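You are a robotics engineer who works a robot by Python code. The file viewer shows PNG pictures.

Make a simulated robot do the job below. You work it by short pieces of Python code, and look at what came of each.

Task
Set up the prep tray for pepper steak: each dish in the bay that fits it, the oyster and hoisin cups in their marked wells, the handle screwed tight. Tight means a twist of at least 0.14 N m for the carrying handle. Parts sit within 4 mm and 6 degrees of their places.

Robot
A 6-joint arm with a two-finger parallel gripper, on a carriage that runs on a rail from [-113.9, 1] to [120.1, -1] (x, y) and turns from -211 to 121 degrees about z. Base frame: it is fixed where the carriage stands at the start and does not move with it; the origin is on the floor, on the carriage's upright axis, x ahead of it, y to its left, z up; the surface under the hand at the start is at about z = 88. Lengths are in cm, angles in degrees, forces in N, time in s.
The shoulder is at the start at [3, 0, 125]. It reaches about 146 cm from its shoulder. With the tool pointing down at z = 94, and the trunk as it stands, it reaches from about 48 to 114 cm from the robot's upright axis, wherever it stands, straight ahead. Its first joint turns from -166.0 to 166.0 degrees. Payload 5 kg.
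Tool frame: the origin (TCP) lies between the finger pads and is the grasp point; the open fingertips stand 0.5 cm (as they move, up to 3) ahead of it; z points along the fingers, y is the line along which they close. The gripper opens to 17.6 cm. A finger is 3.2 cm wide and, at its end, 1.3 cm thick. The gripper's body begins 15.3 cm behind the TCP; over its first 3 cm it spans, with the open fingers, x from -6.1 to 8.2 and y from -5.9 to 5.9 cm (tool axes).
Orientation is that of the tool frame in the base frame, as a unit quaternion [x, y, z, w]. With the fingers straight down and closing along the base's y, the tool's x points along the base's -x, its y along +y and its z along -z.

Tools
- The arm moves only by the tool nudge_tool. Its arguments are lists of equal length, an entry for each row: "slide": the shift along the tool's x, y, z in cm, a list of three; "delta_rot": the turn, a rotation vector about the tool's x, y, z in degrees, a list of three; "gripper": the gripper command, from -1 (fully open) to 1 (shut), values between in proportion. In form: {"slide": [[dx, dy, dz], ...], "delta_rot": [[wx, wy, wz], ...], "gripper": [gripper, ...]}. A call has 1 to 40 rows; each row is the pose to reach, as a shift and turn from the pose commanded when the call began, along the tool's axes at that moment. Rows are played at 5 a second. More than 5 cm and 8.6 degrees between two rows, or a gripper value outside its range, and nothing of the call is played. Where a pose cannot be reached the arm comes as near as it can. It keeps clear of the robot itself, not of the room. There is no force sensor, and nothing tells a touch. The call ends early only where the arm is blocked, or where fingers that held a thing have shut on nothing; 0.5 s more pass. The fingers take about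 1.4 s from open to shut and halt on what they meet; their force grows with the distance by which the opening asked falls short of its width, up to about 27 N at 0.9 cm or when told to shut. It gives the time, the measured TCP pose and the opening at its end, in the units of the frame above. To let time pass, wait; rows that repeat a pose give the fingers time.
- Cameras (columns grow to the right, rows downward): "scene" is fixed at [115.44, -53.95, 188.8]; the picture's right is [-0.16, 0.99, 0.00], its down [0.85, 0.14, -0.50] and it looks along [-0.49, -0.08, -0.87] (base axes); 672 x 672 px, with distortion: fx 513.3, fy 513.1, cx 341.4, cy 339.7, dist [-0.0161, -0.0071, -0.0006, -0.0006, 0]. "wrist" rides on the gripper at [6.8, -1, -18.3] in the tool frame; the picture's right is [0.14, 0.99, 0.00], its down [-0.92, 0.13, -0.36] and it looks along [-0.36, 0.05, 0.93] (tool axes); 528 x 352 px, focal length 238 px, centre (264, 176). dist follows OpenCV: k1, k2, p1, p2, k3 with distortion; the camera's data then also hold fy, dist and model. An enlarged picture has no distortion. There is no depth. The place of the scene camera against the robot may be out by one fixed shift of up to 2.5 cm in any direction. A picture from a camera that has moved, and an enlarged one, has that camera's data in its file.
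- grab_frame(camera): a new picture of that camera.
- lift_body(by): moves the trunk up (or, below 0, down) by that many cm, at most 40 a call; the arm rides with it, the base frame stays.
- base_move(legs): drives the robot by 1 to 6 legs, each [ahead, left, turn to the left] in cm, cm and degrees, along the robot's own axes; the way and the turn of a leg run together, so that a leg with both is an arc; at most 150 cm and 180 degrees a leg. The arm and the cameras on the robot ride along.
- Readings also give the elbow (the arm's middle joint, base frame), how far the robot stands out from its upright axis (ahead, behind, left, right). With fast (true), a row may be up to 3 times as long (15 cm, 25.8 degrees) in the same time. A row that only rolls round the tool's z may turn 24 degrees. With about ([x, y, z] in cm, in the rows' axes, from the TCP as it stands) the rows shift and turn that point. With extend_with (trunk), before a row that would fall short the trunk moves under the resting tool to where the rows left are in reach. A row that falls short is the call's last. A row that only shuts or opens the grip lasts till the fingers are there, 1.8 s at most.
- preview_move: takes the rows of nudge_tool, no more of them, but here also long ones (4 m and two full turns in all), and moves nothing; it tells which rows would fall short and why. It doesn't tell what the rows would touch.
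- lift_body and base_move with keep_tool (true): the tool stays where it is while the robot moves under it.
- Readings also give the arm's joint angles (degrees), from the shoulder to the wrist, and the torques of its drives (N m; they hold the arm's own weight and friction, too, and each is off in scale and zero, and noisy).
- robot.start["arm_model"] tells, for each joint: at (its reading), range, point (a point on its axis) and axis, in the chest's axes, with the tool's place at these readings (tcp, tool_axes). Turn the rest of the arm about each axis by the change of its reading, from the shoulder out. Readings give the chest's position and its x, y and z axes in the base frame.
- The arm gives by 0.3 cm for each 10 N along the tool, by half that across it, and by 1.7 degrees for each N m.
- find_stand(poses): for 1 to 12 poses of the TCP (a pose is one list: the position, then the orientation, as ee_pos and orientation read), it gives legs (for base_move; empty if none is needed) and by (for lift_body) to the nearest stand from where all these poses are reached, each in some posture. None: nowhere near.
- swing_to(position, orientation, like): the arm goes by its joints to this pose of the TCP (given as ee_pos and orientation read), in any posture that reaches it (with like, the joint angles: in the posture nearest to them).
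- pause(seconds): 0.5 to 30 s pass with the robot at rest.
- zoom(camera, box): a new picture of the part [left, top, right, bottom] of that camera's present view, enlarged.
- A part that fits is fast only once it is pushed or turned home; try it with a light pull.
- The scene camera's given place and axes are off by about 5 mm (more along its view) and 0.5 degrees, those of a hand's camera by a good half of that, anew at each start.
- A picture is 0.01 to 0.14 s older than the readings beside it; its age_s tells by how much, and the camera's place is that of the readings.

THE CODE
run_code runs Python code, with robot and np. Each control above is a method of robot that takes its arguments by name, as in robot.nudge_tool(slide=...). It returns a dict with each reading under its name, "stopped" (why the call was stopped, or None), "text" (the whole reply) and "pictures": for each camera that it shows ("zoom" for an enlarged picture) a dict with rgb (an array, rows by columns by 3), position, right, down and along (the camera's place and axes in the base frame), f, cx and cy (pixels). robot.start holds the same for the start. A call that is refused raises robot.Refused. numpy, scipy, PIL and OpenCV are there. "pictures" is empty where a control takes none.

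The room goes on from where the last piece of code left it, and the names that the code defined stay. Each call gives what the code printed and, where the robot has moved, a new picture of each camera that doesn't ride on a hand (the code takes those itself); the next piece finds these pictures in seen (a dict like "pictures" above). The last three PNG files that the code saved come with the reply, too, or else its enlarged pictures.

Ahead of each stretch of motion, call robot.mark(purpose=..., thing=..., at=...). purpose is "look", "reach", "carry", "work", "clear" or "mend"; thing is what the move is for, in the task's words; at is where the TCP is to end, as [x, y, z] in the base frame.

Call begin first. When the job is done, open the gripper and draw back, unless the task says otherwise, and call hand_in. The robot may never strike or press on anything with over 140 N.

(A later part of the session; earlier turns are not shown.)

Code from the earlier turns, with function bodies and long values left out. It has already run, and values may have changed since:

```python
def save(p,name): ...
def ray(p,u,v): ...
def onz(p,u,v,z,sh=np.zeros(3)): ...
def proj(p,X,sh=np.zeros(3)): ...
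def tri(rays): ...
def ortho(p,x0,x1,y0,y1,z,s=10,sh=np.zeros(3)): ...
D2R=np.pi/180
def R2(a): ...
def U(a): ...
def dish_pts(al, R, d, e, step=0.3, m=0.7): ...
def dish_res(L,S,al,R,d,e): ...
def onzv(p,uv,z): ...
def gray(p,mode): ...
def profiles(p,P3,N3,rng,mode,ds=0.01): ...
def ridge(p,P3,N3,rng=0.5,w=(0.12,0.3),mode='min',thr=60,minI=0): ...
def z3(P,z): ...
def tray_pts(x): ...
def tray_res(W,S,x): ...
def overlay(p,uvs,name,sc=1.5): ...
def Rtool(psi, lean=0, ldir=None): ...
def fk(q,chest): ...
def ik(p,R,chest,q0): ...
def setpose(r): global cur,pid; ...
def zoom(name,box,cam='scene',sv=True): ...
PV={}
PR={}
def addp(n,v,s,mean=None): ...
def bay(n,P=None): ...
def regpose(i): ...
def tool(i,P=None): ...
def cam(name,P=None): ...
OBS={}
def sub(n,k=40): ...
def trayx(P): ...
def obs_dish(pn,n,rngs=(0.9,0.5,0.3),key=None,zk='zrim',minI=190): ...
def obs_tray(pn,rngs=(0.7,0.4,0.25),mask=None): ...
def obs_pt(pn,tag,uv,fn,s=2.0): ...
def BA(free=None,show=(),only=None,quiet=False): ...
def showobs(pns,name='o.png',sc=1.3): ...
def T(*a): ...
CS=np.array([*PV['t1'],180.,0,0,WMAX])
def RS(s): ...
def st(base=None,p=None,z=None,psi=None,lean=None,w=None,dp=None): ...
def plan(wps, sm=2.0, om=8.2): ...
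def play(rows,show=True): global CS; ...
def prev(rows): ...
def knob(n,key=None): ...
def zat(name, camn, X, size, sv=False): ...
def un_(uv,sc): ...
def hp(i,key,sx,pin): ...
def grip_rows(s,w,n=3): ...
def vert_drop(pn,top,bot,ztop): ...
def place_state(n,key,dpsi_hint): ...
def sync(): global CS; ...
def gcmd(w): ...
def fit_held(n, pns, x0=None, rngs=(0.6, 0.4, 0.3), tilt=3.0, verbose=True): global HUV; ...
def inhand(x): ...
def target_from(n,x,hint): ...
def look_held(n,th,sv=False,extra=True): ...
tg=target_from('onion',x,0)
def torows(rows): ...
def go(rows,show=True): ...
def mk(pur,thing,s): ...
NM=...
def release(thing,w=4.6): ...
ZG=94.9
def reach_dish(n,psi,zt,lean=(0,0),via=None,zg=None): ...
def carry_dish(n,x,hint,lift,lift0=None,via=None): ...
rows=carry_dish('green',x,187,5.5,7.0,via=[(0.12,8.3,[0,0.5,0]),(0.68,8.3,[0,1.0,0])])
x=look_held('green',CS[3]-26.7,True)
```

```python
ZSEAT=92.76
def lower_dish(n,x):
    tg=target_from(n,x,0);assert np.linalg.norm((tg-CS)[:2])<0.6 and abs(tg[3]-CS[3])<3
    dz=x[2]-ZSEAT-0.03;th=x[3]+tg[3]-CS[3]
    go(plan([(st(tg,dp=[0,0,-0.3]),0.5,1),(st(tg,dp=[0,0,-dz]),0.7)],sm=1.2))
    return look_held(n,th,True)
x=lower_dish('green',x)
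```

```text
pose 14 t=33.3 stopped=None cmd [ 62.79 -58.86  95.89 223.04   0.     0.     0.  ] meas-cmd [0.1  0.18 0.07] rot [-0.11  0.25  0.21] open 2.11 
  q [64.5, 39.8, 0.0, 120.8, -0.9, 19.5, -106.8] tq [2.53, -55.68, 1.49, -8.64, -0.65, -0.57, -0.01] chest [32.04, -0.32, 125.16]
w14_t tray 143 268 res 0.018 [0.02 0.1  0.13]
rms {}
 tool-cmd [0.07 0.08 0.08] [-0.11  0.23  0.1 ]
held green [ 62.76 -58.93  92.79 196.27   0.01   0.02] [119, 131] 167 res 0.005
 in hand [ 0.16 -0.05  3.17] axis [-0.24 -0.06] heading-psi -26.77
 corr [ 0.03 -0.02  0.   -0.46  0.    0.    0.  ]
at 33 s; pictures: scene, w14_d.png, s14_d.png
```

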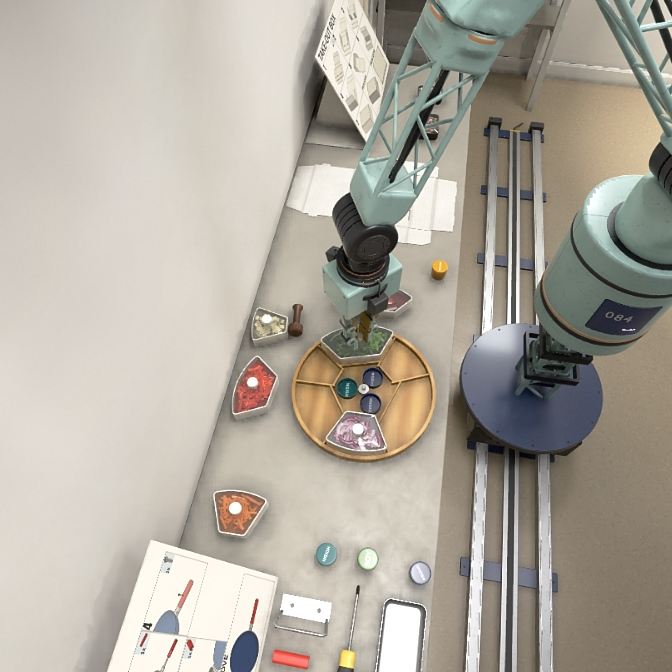

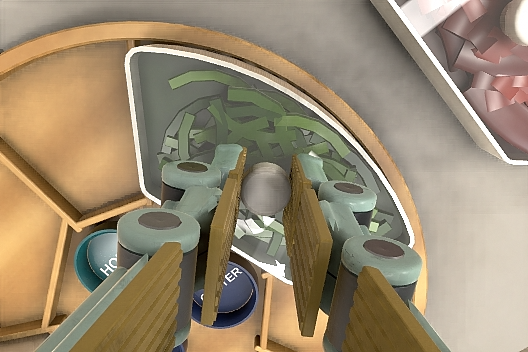

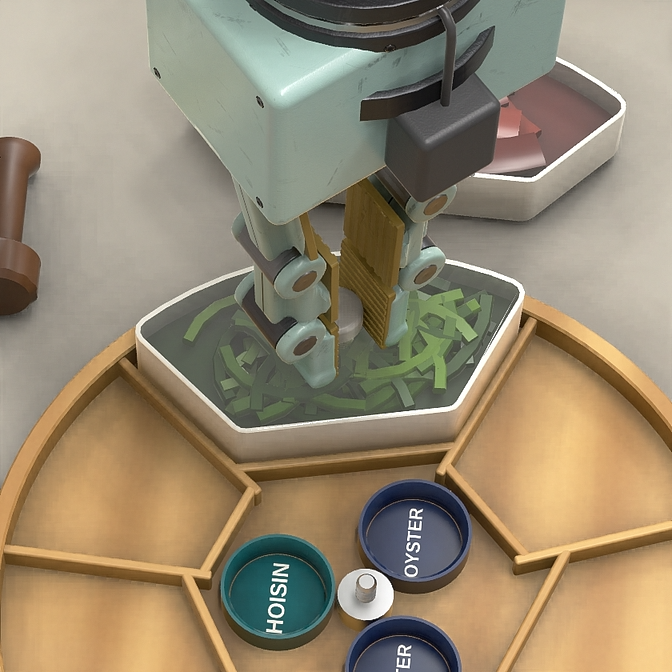

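```python
def check_grip(n,x):
    t,R=tool(pid);ih=R.inv().apply(x[:3]+[0,0,1.5]-t)
    assert 1.9<cur['opening']<2.3 and abs(ih[0])<0.5,(cur['opening'],ih)
release(NM['green'])
go(reach_dish('beef',200,100.3))
x=look_held('beef',PV['Dbeef'][2],False,extra=False);check_grip('beef',x)
rows=carry_dish('beef',x,-112,6.5,7.0,via=[(0.15,8.3,[0,1,0]),(0.75,8.3,[0,1.0,0])])
go(rows)
x=look_held('beef',bay('beef')[0],True)
```

```text
pose 16 t=37.4 stopped=None cmd [ 49.88 -57.45  94.9  200.     0.     0.     0.  ] meas-cmd [0.   0.1  0.07] rot [ 0.03 -0.07  0.01] open 2.16 
  q [75.5, 38.6, 0.0, 128.3, -0.2, 13.1, -95.2] tq [1.41, -54.85, 0.97, -6.82, -0.35, 0.06, -0.2] chest [32.04, -0.33, 125.16]
held beef [ 49.85 -57.44  91.57 182.85  -0.11   0.09] [139, 152] 187 res 0.015
 in hand [ 0.08 -0.08  3.4 ] axis [ 0.19 -0.08] heading-psi -17.15
 corr [  26.13   10.84    0.   -112.06    0.      0.      0.  ]
pose 17 t=42.6 stopped=None cmd [ 76.01 -46.6   98.    87.94   0.     0.     0.  ] meas-cmd [ 0.06  0.11 -0.12] rot [-0.04  0.02  0.07] open 2.16 
  q [48.6, 36.8, 0.0, 124.7, 0.1, 18.5, 43.4] tq [1.06, -56.18, 1.82, -8.51, -0.09, 0.08, -0.24] chest [32.04, -0.33, 125.16]
w17_t tray 118 268 res 0.017 [0.06 0.02 0.07]
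rms {}
 tool-cmd [ 0.03  0.1  -0.08] [ 0.    0.04 -0.02]
held beef [ 76.   -46.43  94.6  430.78   0.    -0.45] [137, 119] 187 res 0.005
 in hand [ 0.07 -0.04  3.32] axis [0.02 0.49] heading-psi 342.84
 corr [ 0.04 -0.14  0.    0.01  0.    0.    0.  ]
at 43 s; pictures: scene, w17_d.png, s17_d.png
```

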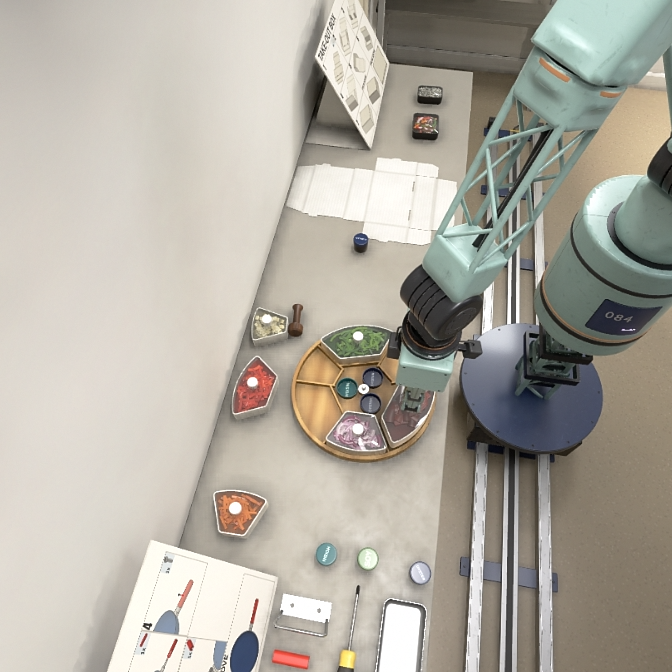

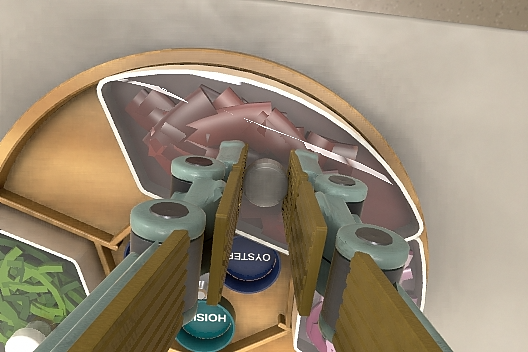

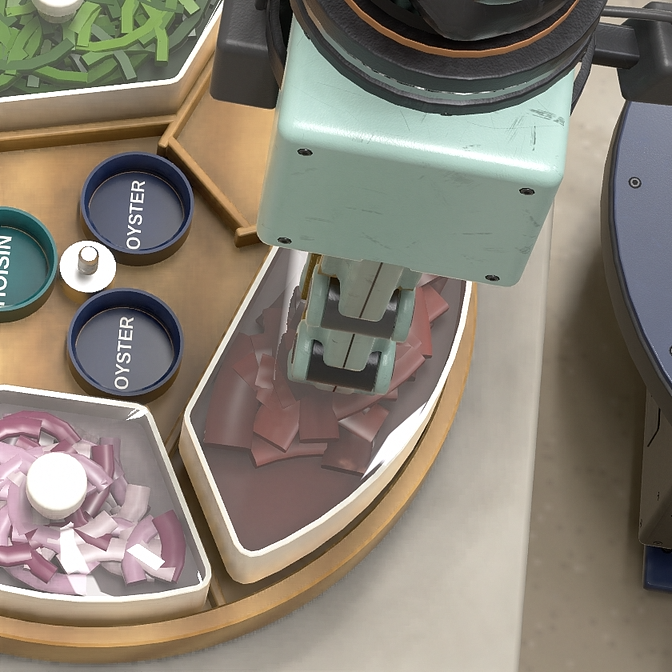

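```python
x=lower_dish('beef',x)
print(knob('garlic'),knob('red'),knob('carrot'))
for nm,u,v in [('e',293,0),('e',85,672),('b',0,338)]: print(nm,onz(cam(nm),u,v,88.1))
ch=np.array(cur['chest position'])
for p,psi,l,ld in [((61,-79.3,95),95,12,90),((69.3,-66.3,96),70,12,65),((65,-72,103),80,12,78),((76.3,-78.6,95),80,12,85),((78.4,-65,96),119,12,124)]:
    q,e=ik(np.array(p),Rtool(psi,l,ld),ch,[60,30,0,100,0,45,120-psi]);print(p,psi,q.round(0),round(e,3))
```

```text
pose 18 t=44.0 stopped=None cmd [ 76.05 -46.74  96.19  87.95   0.     0.     0.  ] meas-cmd [0.02 0.04 0.07] rot [0.15 0.04 0.08] open 2.16 
  q [48.7, 38.4, 0.0, 124.4, 0.3, 17.4, 43.1] tq [2.08, -58.54, 1.57, -9.17, -0.17, 0.07, -0.33] chest [32.06, -0.35, 125.15]
w18_t tray 119 268 res 0.014 [-0.07  0.01  0.01]
rms {}
 tool-cmd [0.09 0.03 0.1 ] [0.17 0.04 0.05]
held beef [ 76.11 -46.63  92.95 430.86   0.47  -0.17] [137, 120] 187 res 0.006
 in hand [ 0.07 -0.02  3.34] axis [0.3 0.2] heading-psi 342.9
 corr [-0.08  0.06  0.   -0.06  0.    0.    0.  ]
[ 61.07 -79.46] [ 76.37 -78.82] [101.31 -75.72]
e [ 53.11 -85.09  88.1 ]
e [ 84.82 -85.34  88.1 ]
b [102.34 -85.5   88.1 ]
(61, -79.3, 95) 95 [ 70.  46.   0. 105. -13.  18.  27.] 0.0
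(69.3, -66.3, 96) 70 [ 58.  43.  -0. 114. -31.  20.  81.] 0.0
(65, -72, 103) 80 [ 64.  38.   0. 110. -19.  23.  53.] 0.0
(76.3, -78.6, 95) 80 [ 60.  50.  -0.  96. -16.  26.  55.] 0.0
(78.4, -65, 96) 119 [ 56.  43.  -0. 113.   0.  12.   5.] 0.0
at 44 s; pictures: scene, w18_d.png, s18_d.png
```

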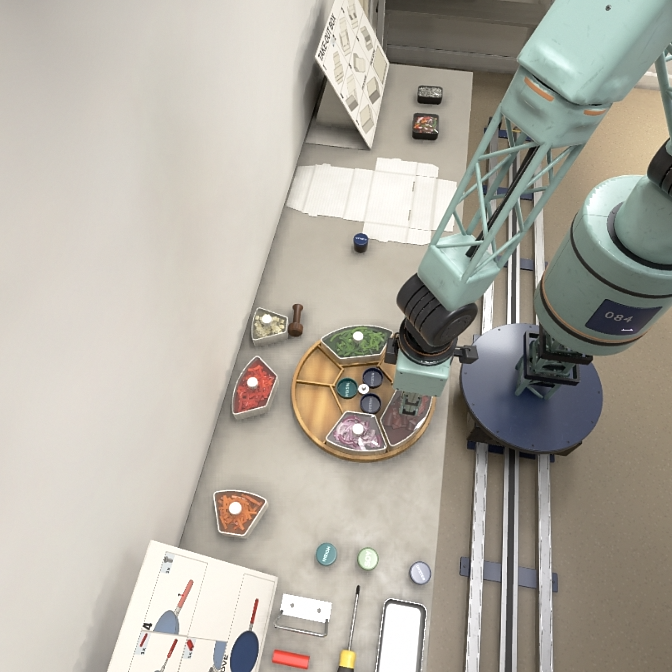

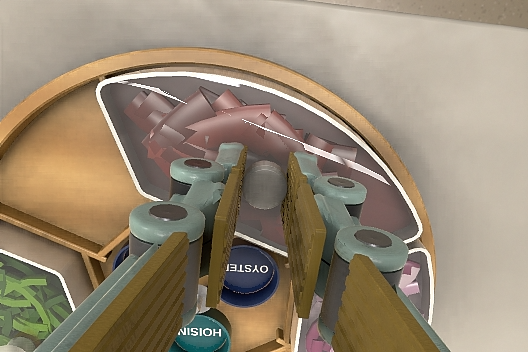

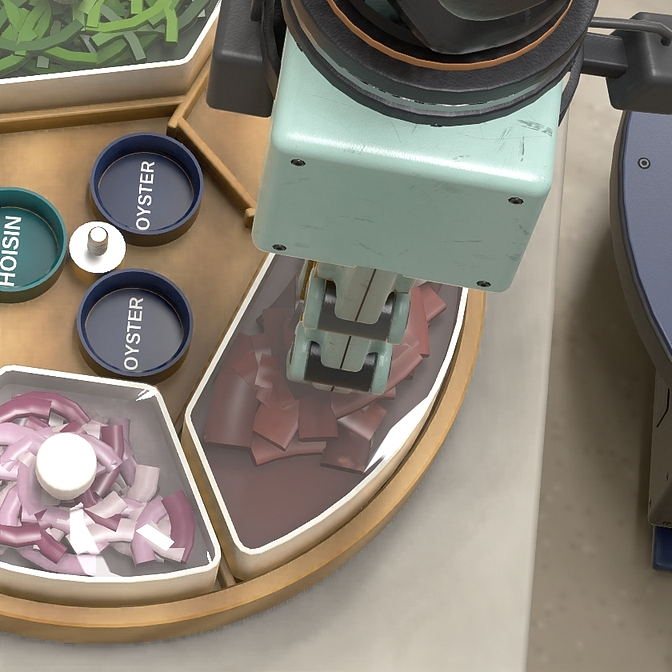

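```python
print('handle head',onz(cam('s4_a'),334,581,89.8),'foot',onz(cam('s4_a'),347,432,89.3))
x_=PV['Dgarlic'];print('garlic inner edge',x_[:2]+6.38*U(x_[2]))
def release(thing,w=4.6,dz=0):
    mk('clear',thing,CS);s=st(dp=[0,0,-dz]);go(np.array(([s] if dz>0.05 else [])+[st(s if dz>0.05 else CS,w=w)]),False)
release(NM['beef'],dz=0.17)
rows=reach_dish('garlic',92,100.6,lean=10*U(92),zg=95.1);prev(rows)
go(rows)
x=look_held('garlic',PV['Dgarlic'][2],True,extra=False);check_grip('garlic',x)
```

```text
handle head [ 61.08 -73.26  89.8 ] foot [ 54.15 -74.25  89.3 ]
garlic inner edge [ 60.57 -75.16]
every row is in reach
pose 20 t=49.1 stopped=None cmd [ 61.06 -79.12  95.1   92.    -0.35   9.99   0.  ] meas-cmd [ 0.15  0.19 -0.04] rot [-0.03 -0.06 -0.11] open 2.18 
  q [70.5, 46.4, 0.0, 103.8, -8.7, 20.4, 25.6] tq [0.91, -69.13, 0.86, -12.55, -0.21, -0.61, -0.12] chest [32.04, -0.33, 125.16]
held garlic [ 61.19 -79.38  91.53 -83.91   1.05  -1.  ] [47, 41] 112 res 0.012
 in hand [ 0.17 -0.03  3.56] axis [10.98  0.97] heading-psi -175.91
 corr [  8.28  13.08   0.   -24.29   4.14  -0.74   0.  ]
at 49 s; pictures: scene, w20_d.png, s20_d.png
```

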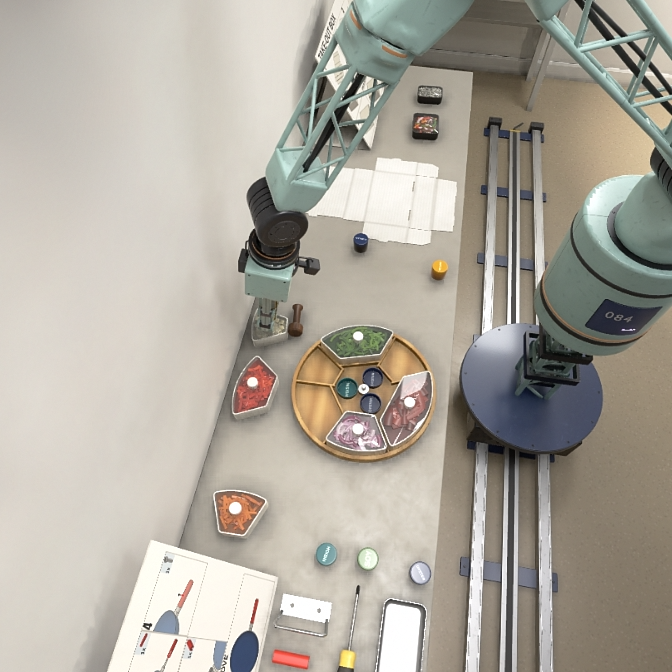

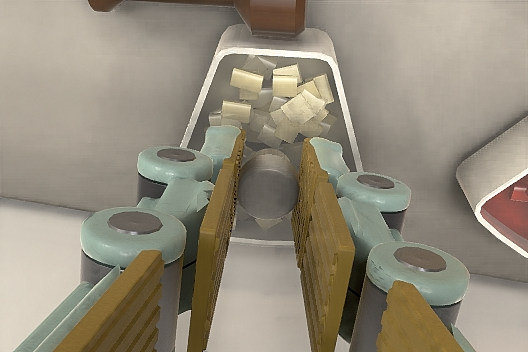

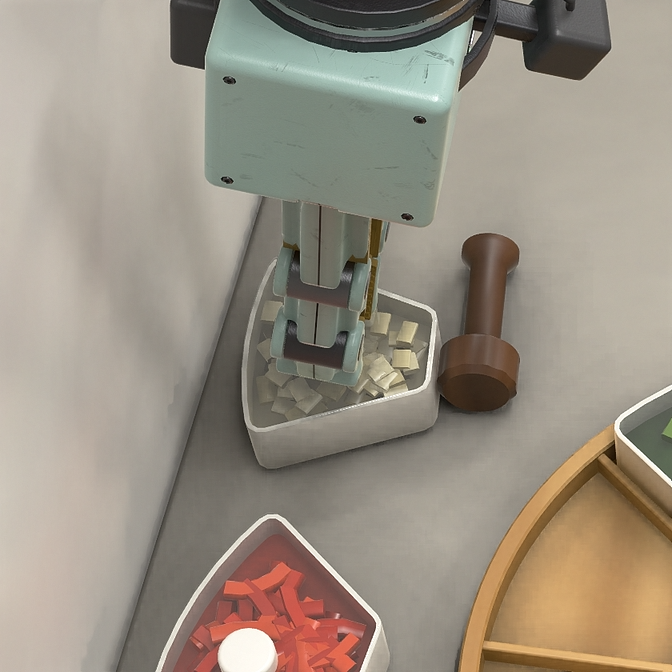

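```python
zat('w20_h','wrist',[57.5,-73.7,89.5],130)
def carry_dish(n,x,hint,lift,lift0=None,via=None,d0=(0,0,0)):
    z0=CS[2];tg=target_from(n,x,hint);mk('carry',NM[n],st(tg,z=z0+1.1))
    wps=([(st(z=z0+0.8,dp=d0),1.2)] if np.any(d0) else [])+[(st(z=z0+(lift0 or lift),dp=d0),1.8)]+[(st(CS+(tg-CS)*f,z=z0+h,dp=dp),3.0) for f,h,dp in (via or [])]+[(st(tg,z=z0+lift),3.0),(st(tg,z=z0+3.2),1.4)]
    return plan(wps,sm=3,om=7.5)
rows=carry_dish('garlic',x,-25,7.0,6.0,d0=(0,-0.2,0));print(rows[:,:4])
go(rows)
x=look_held('garlic',bay('garlic')[0],True)
```

```text
[[ 61.06 -79.16  95.31  92.  ]
 [ 61.06 -79.23  96.03  92.  ]
 [ 61.06 -79.29  97.31  92.  ]
 [ 61.08 -79.28  98.96  91.93]
 [ 61.49 -78.64 100.28  90.75]
 [ 62.38 -77.2  101.1   88.12]
 [ 63.76 -74.99 101.43  84.09]
 [ 65.28 -72.55 101.61  79.63]
 [ 66.8  -70.11 101.79  75.17]
 [ 68.13 -67.97 101.79  71.25]
 [ 68.98 -66.61 101.3   68.77]
 [ 69.33 -66.05 100.3   67.74]
 [ 69.34 -66.03  99.21  67.71]
 [ 69.34 -66.03  98.54  67.71]
 [ 69.34 -66.03  98.3   67.71]]
pose 21 t=52.6 stopped=None cmd [ 69.34 -66.03  98.3   67.71   3.79   9.25   0.  ] meas-cmd [ 0.13 -0.07 -0.09] rot [-0.13 -0.14 -0.03] open 2.18 
  q [58.9, 40.8, 0.0, 113.0, -22.1, 21.4, 73.8] tq [0.8, -64.17, 1.19, -12.39, -0.22, 0.04, -0.44] chest [32.04, -0.33, 125.16]
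w21_t tray 156 268 res 0.022 [-0.03  0.02 -0.1 ]
rms {}
 tool-cmd [ 0.18 -0.09  0.02] [-0.11 -0.16  0.06]
held garlic [ 69.34 -66.55  94.73 252.21  -0.09   0.33] [61, 59] 112 res 0.013
 in hand [ 0.17 -0.02  3.62] axis [ 9.79 -0.46] heading-psi 184.5
 corr [ 0.01  0.22  0.   -0.4   0.07 -0.03  0.  ]
at 53 s; pictures: scene, w21_d.png, s21_d.png
```

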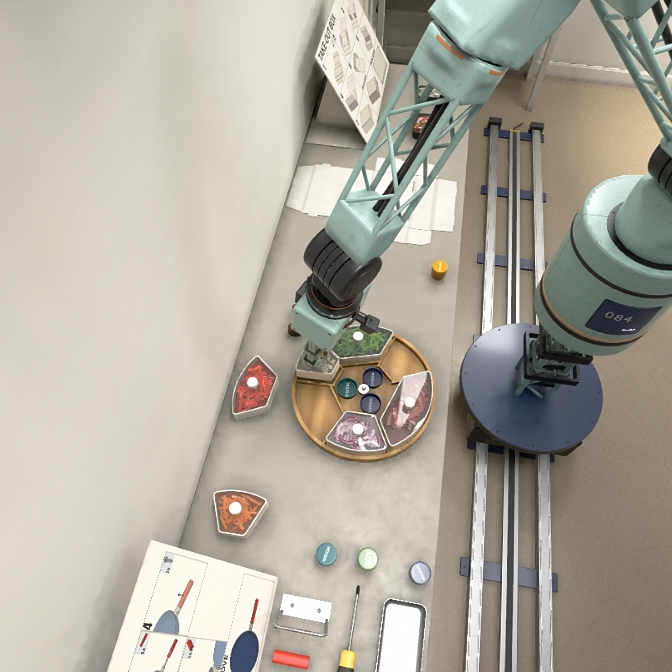

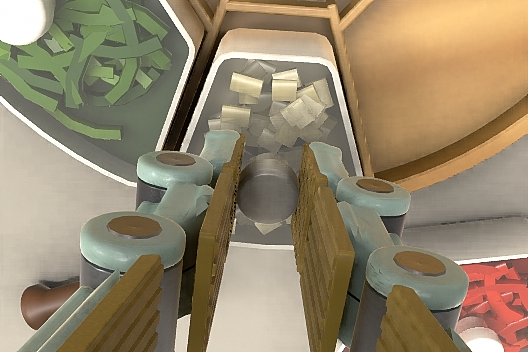

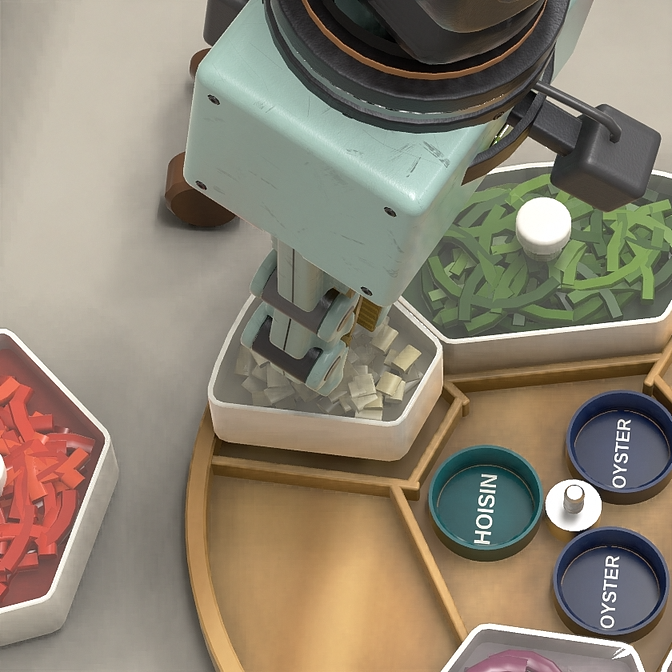

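```python
x=lower_dish('garlic',x)
```

```text
pose 22 t=54.0 stopped=None cmd [ 69.35 -65.81  96.36  67.31   3.86   9.23   0.  ] meas-cmd [0.15 0.04 0.08] rot [-0.35 -0.49  0.11] open 2.18 
  q [58.9, 42.0, 0.0, 113.8, -24.3, 19.3, 76.5] tq [1.62, -61.92, 1.77, -9.19, -0.38, 1.34, -0.24] chest [32.05, -0.35, 125.15]
w22_t tray 135 268 res 0.018 [-0.01  0.05 -0.05]
rms {}
 tool-cmd [ 0.17 -0.    0.14] [-0.33 -0.48  0.16]
held garlic [ 69.35 -66.24  92.99 251.8   -0.69   0.34] [55, 61] 112 res 0.009
 in hand [ 0.16 -0.03  3.54] axis [ 9.31 -0.62] heading-psi 184.49
 corr [ 0.   -0.09  0.    0.01 -0.    0.    0.  ]
at 54 s; pictures: scene, w22_d.png, s22_d.png
```

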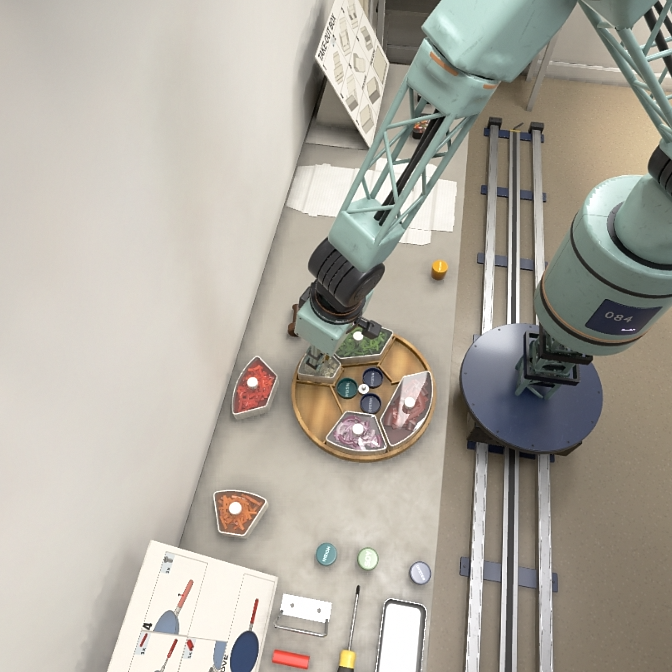

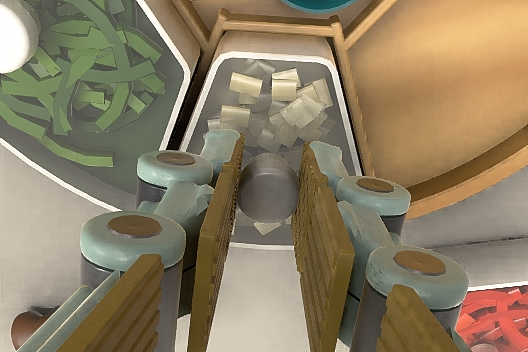

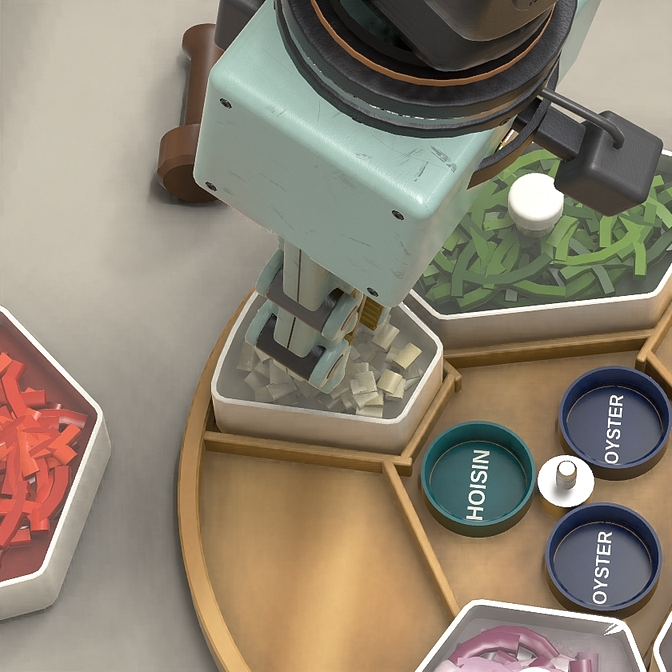

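```python
release(NM['garlic'])
rows=reach_dish('red',82,100.6,lean=10*U(82),zg=95.1)
go(rows)
x=look_held('red',PV['Dred'][2],True,extra=False);check_grip('red',x)
def check_seated(names,pn=None,sv=True):
    pn=pn or f's{pid}_T';zoom(pn,[288,318,440,470],'scene',sv)
    for n in names:
        addp('S'+n,[*PV['tray'][:2],bay(n)[0]],2);PV.setdefault('zseat',np.array([ZSEAT]));PR.setdefault('zseat',(np.array([ZSEAT]),np.array([0.2])))
        obs_dish(pn,n,rngs=(0.35,0.25),key='S'+n,zk='zseat');del OBS[(pn,'S'+n)]
check_seated(['onion','green','beef','garlic'])
```

```text
pose 24 t=58.0 stopped=None cmd [ 76.41 -78.48  95.1   82.     1.39   9.9    0.  ] meas-cmd [0.14 0.08 0.05] rot [ 0.05 -0.08 -0.02] open 2.21 
  q [59.9, 49.9, 0.0, 94.2, -12.8, 28.7, 49.1] tq [0.1, -71.56, 1.06, -13.74, -0.26, -0.38, -0.28] chest [32.04, -0.33, 125.16]
held red [ 76.47 -78.78  91.69 -96.13   0.48  -0.21] [94, 79] 150 res 0.006
 in hand [ 0.21 -0.04  3.47] axis [10.38  0.06] heading-psi -178.13
 corr [ 1.71 13.75  0.   38.92 -6.53 -1.32  0.  ]
s24_T onion 90 91 res 0.006 [-0.07  0.07 -0.5 ]
s24_T green 112 112 res 0.004 [-0.07  0.08  0.44]
s24_T beef 125 125 res 0.004 [-0.02 -0.08  0.01]
s24_T garlic 75 75 res 0.003 [-0.11  0.06  0.23]
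at 58 s; pictures: scene, w24_d.png, s24_d.png, s24_T.png
```

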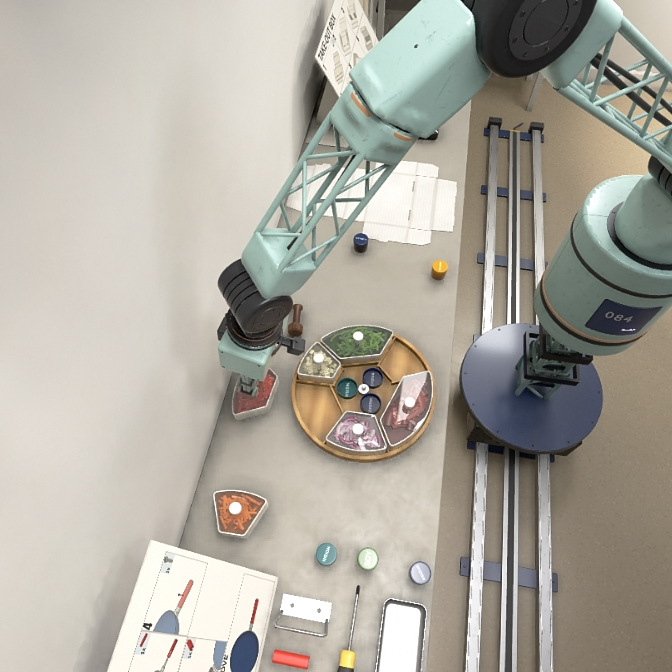

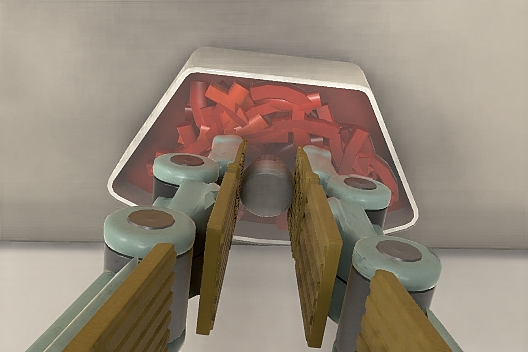

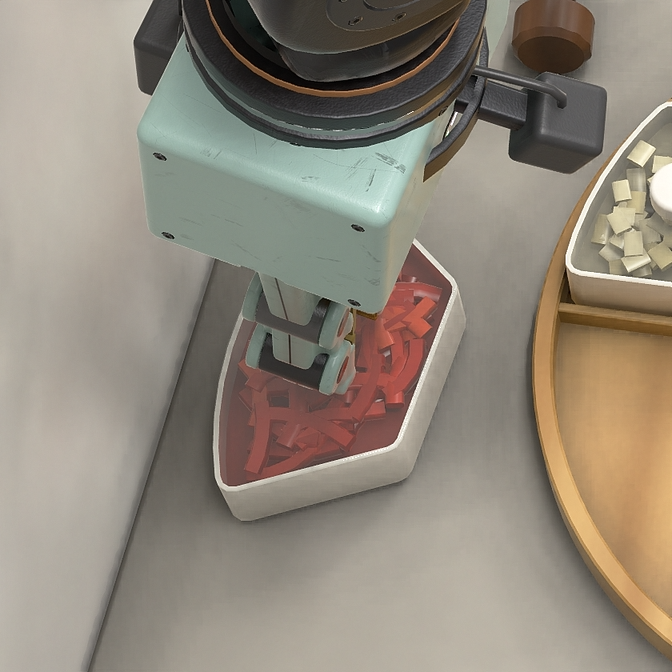

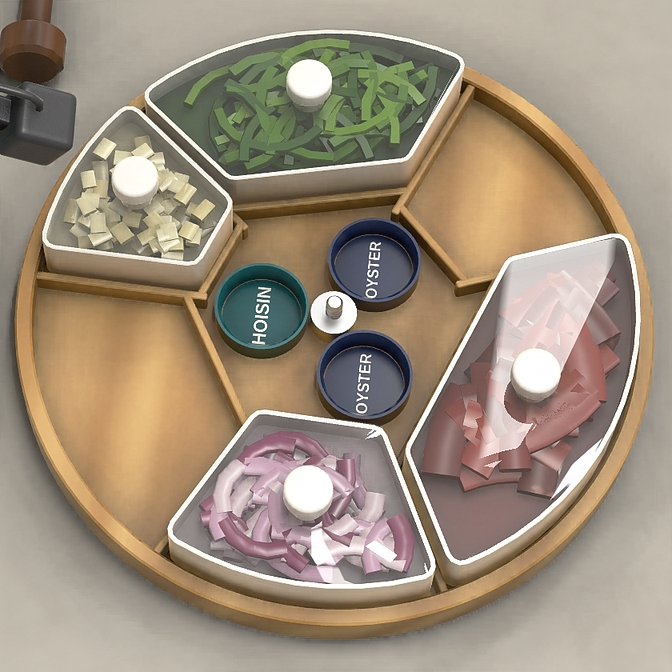

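```python
rows=carry_dish('red',x,39,7.3,6.0)
go(rows)
x=look_held('red',bay('red')[0],True)
```

```text
pose 25 t=61.3 stopped=None cmd [ 78.12 -64.73  98.3  120.92  -5.14   8.58   0.  ] meas-cmd [ 0.1   0.05 -0.02] rot [-0.21  0.09  0.25] open 2.21 
  q [55.9, 41.3, 0.0, 111.5, -2.7, 17.1, 5.4] tq [1.66, -63.21, 0.09, -12.34, -0.15, -0.41, -0.28] chest [32.05, -0.33, 125.16]
w25_t tray 164 268 res 0.025 [-0.03  0.   -0.02]
rms {('w25_t', 'tray'): 0.67}
 tool-cmd [0.12 0.05 0.07] [-0.19  0.11  0.27]
held red [ 78.45 -65.08  94.84 303.07  -0.08   0.28] [106, 113] 150 res 0.006
 in hand [ 0.18 -0.02  3.55] axis [10.13 -0.09] heading-psi 182.14
 corr [-0.1   0.15  0.   -0.27  0.04  0.02  0.  ]
at 61 s; pictures: scene, w25_d.png, s25_d.png
```

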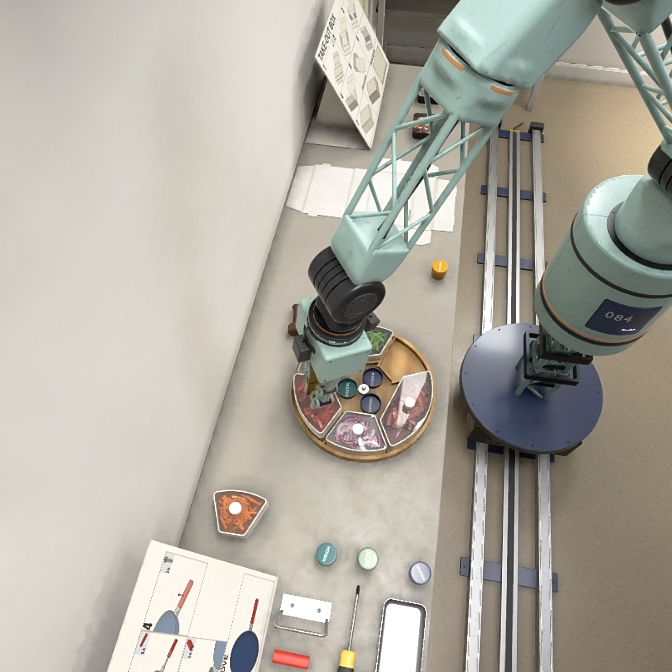

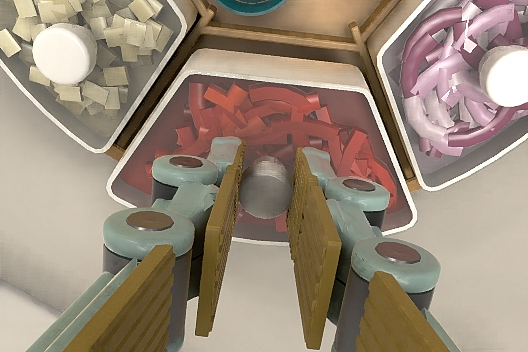

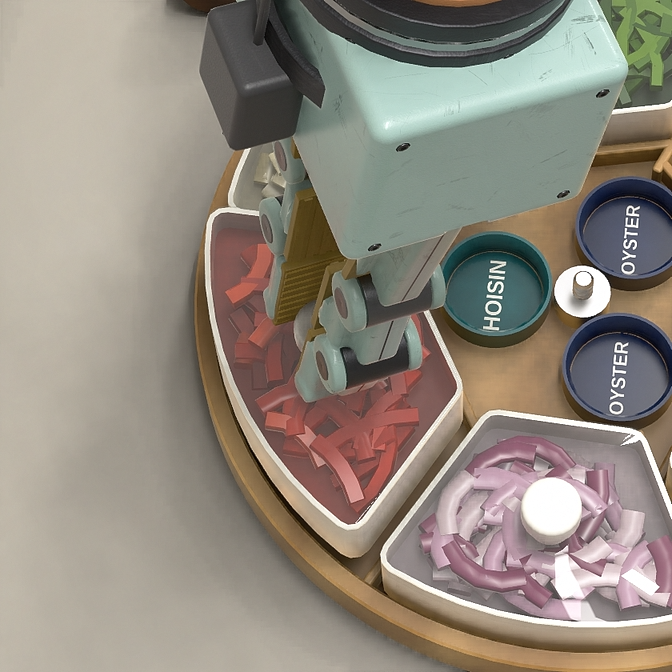

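```python
x[:2]+=[-0.02,0.03]
x=lower_dish('red',x)
```

```text
pose 26 t=62.7 stopped=None cmd [ 78.04 -64.61  96.25 120.66  -5.1    8.6    0.  ] meas-cmd [ 0.09  0.09 -0.02] rot [-0.02 -0.21 -0.08] open 2.21 
  q [56.0, 42.7, 0.0, 112.0, -1.9, 15.3, 5.2] tq [3.36, -64.3, 1.77, -10.16, 0.05, -0.23, -0.41] chest [32.05, -0.34, 125.16]
w26_t tray 154 268 res 0.026 [-0.06 -0.   -0.07]
rms {}
 tool-cmd [0.14 0.1  0.15] [ 0.03 -0.21 -0.02]
held red [ 78.4  -64.87  92.9  302.56   0.1    0.1 ] [106, 112] 150 res 0.008
 in hand [ 0.2  -0.01  3.52] axis [10.16 -0.23] heading-psi 181.9
 corr [-0.05 -0.06  0.    0.24 -0.04 -0.02  0.  ]
at 63 s; pictures: scene, w26_d.png, s26_d.png
```

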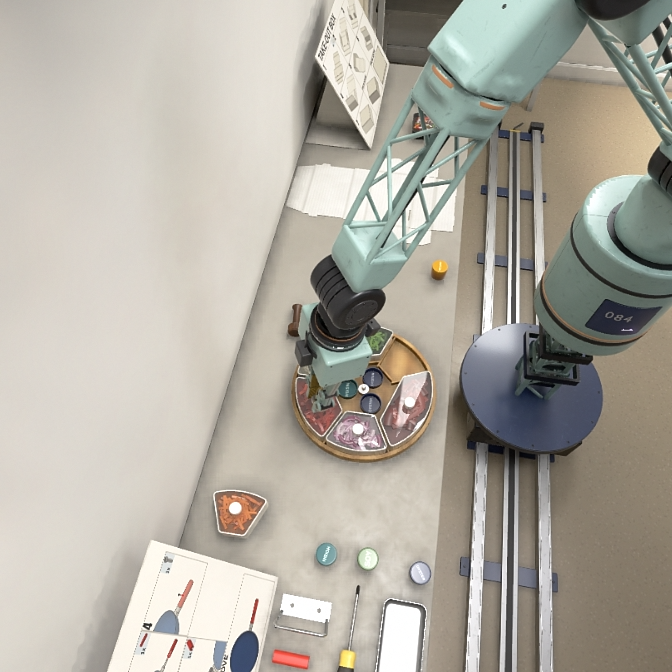

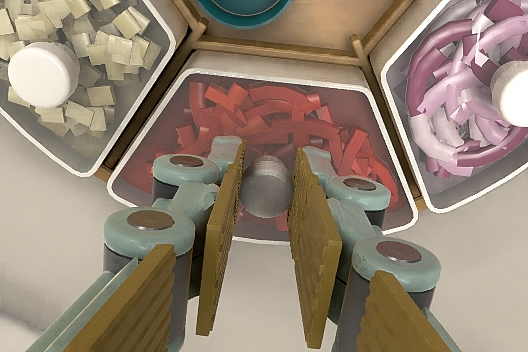

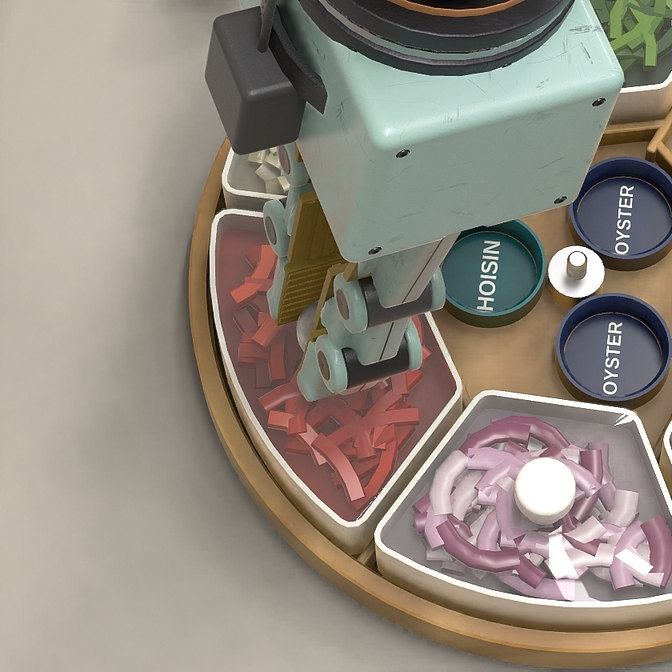

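```python
release(NM['red'],dz=0.1)
go(reach_dish('carrot',125,100.6))
x=look_held('carrot',PV['Dcarrot'][2],False,extra=False);check_grip('carrot',x)
zat(f'w{pid}_hoi','wrist',[106,-58.3,91.7],130);print(pid)
rows=carry_dish('carrot',x,-45,8.4,4.5,via=[(0.2,8.4,[0,0,0])]);prev(rows)
go(rows)
x=look_held('carrot',bay('carrot')[0],True)
```

```text
pose 28 t=67.5 stopped=None cmd [101.31 -75.72  94.9  125.     0.     0.     0.  ] meas-cmd [0.16 0.19 0.08] rot [-0.09  0.16 -0.16] open 2.18 
  q [48.6, 61.9, 0.0, 63.2, -0.3, 55.1, 6.7] tq [0.64, -84.87, 1.26, -19.45, -0.24, -0.03, -0.18] chest [32.04, -0.33, 125.16]
held carrot [101.47 -75.59  91.68 181.34   1.3   -0.24] [59, 69] 123 res 0.005
 in hand [-0.05 -0.02  3.29] axis [0.9  1.12] heading-psi 56.34
 corr [-36.52  26.94   0.   -45.02   0.     0.     0.  ]
28
every row is in reach
pose 29 t=73.0 stopped=None cmd [ 64.79 -48.78  98.1   79.98   0.     0.     0.  ] meas-cmd [-0.02  0.14  0.06] rot [-0.04  0.1   0.22] open 2.18 
  q [58.4, 34.7, 0.0, 130.7, -0.4, 14.7, 41.8] tq [0.77, -52.97, 1.51, -6.77, -0.36, -0.03, -0.23] chest [32.04, -0.33, 125.16]
w29_t tray 134 268 res 0.034 [ 0.   -0.21 -0.05]
rms {('w29_t', 'tray'): 0.85}
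 tool-cmd [-0.08  0.35  0.13] [ 0.09 -0.05  0.31]
held carrot [ 64.56 -48.64  94.4  137.01  -0.33   0.52] [70, 100] 123 res 0.011
 in hand [-0.24 -0.12  3.83] axis [-0.51 -0.49] heading-psi 57.03
 corr [ 0.43 -0.17  0.   -0.69  0.    0.    0.  ]
at 73 s; pictures: scene, w29_d.png, s29_d.png
```

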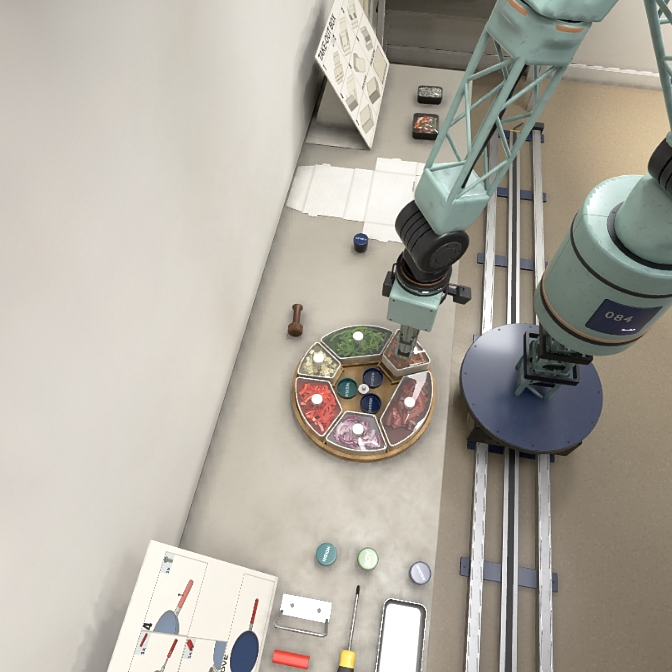

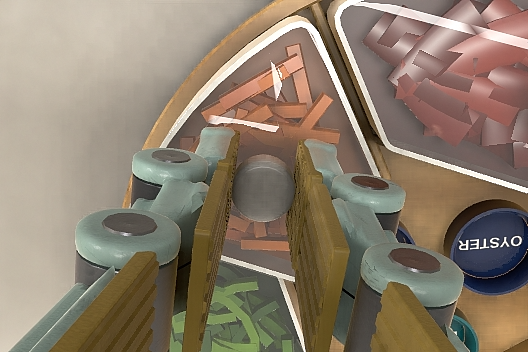

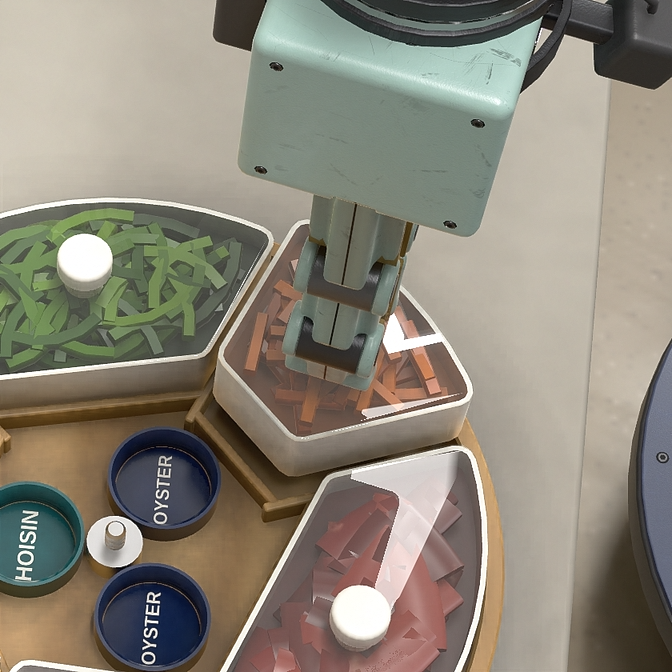

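```python
del OBS[('w29_t','tray')];regpose(29)
zoom('s29_T',[288,318,440,470],'scene',0)
addp('Sred',[*PV['tray'][:2],bay('red')[0]],2)
SE=['onion','green','beef','garlic','red']
for n in SE: obs_dish('s29_T',n,rngs=(0.35,0.25),key='S'+n,zk='zseat')
BA(free=['S'+n for n in SE],only=lambda k:k[0]=='s29_T')
def localize(names,size=330,show=True):
    i=pid;zat(f'w{i}_t','wrist',[*PV['tray'][:2],92],size)
    for n in names:
        try:
            uv=obs_dish(f'w{i}_t',n,rngs=(0.35,0.25),key='S'+n,zk='zseat',minI=185)
            if len(uv)<25: del OBS[(f'w{i}_t','S'+n)]
        except Exception as e: print(n,'not seen')
    BA(free=[f't{i}',f'r{i}'],only=lambda k:k[0]==f'w{i}_t');print(' tool-cmd',PV[f't{i}']-CS[:3],(tool(i)[1]*RS(CS).inv()).as_rotvec()/D2R)
localize(SE)
x=fit_held('carrot',['w29_d','s29_d'],[*CS[:2],94.8,136.3]);inhand(x);print(target_from('carrot',x,0)-CS)
showobs(['w29_t'],sc=2)
```

```text
s29_T onion 90 91 res 0.005 [-0.07  0.07 -0.5 ]
s29_T green 98 112 res 0.009 [-0.07  0.08  0.49]
s29_T beef 122 125 res 0.005 [-0.02 -0.08  0.02]
s29_T garlic 75 75 res 0.003 [-0.11  0.06  0.24]
s29_T red 100 100 res 0.006 [ 0.02  0.06 -0.17]
rms {}
w29_t onion 91 91 res 0.016 [ 0.03 -0.05  0.06]
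w29_t green 66 112 res 0.009 [-0.01 -0.05  0.02]
w29_t beef 83 125 res 0.005 [ 0.04 -0.04  0.14]
w29_t garlic 45 75 res 0.007 [ 0.02 -0.07 -0.2 ]
w29_t red 47 100 res 0.009 [ 0.06 -0.03 -0.13]
rms {}
 tool-cmd [0.   0.15 0.04] [0.01 0.19 0.21]
held carrot [ 64.76 -48.67  94.76 136.69  -0.14  -0.02] [74, 101] 123 res 0.005
 in hand [-0.04 -0.02  3.38] axis [-0.12  0.23] heading-psi 56.71
[ 0.23 -0.13  0.   -0.37  0.    0.    0.  ]
at 73 s; pictures: o.png
```

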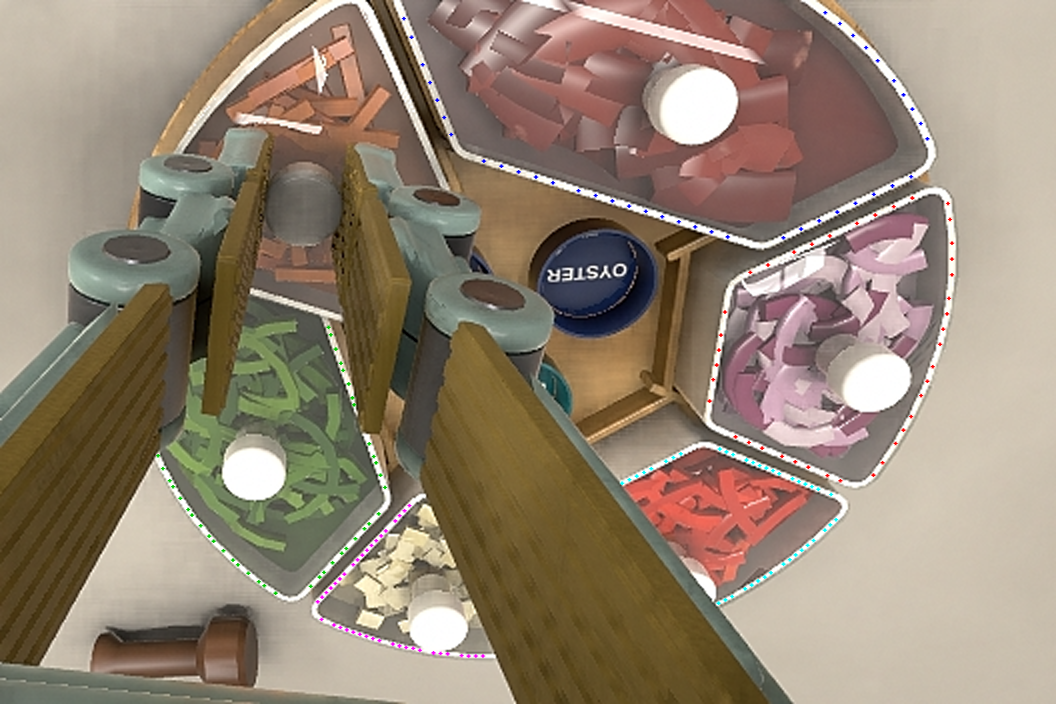

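```python
tg=target_from('carrot',x,0);tg[:2]=CS[:2]+0.9*(tg[:2]-CS[:2])
go(plan([(st(tg,dp=[0,0,-0.3]),0.5,1),(st(tg,dp=[0,0,-2.03]),0.7)],sm=1.2))
localize(SE)
x=look_held('carrot',136.3,True,extra=False)
```

```text
pose 30 t=74.3 stopped=None cmd [ 65.   -48.9   96.07  79.61   0.     0.     0.  ] meas-cmd [0.05 0.04 0.06] rot [0.01 0.28 0.09] open 2.18 
  q [58.3, 36.7, 0.0, 130.5, -0.8, 12.9, 42.9] tq [2.57, -51.66, 0.87, -6.3, -0.02, -0.34, -0.26] chest [32.04, -0.32, 125.16]
w30_t onion 90 91 res 0.015 [-0.03  0.08 -0.05]
w30_t green 75 112 res 0.006 [0.03 0.11 0.11]
w30_t beef 75 125 res 0.009 [-0.02  0.05 -0.07]
w30_t garlic 41 75 res 0.006 [ 0.05  0.11 -0.03]
w30_t red 46 100 res 0.008 [-0.06  0.08  0.2 ]
rms {}
 tool-cmd [0.02 0.02 0.11] [-0.06  0.23  0.07]
held carrot [ 64.99 -48.91  92.8  136.22  -0.07   0.24] [75, 102] 123 res 0.005
 in hand [-0.03 -0.01  3.38] axis [-0.01 -0.01] heading-psi 56.61
 corr [0.01 0.11 0.   0.1  0.   0.   0.  ]
at 74 s; pictures: scene, w30_d.png, s30_d.png
```

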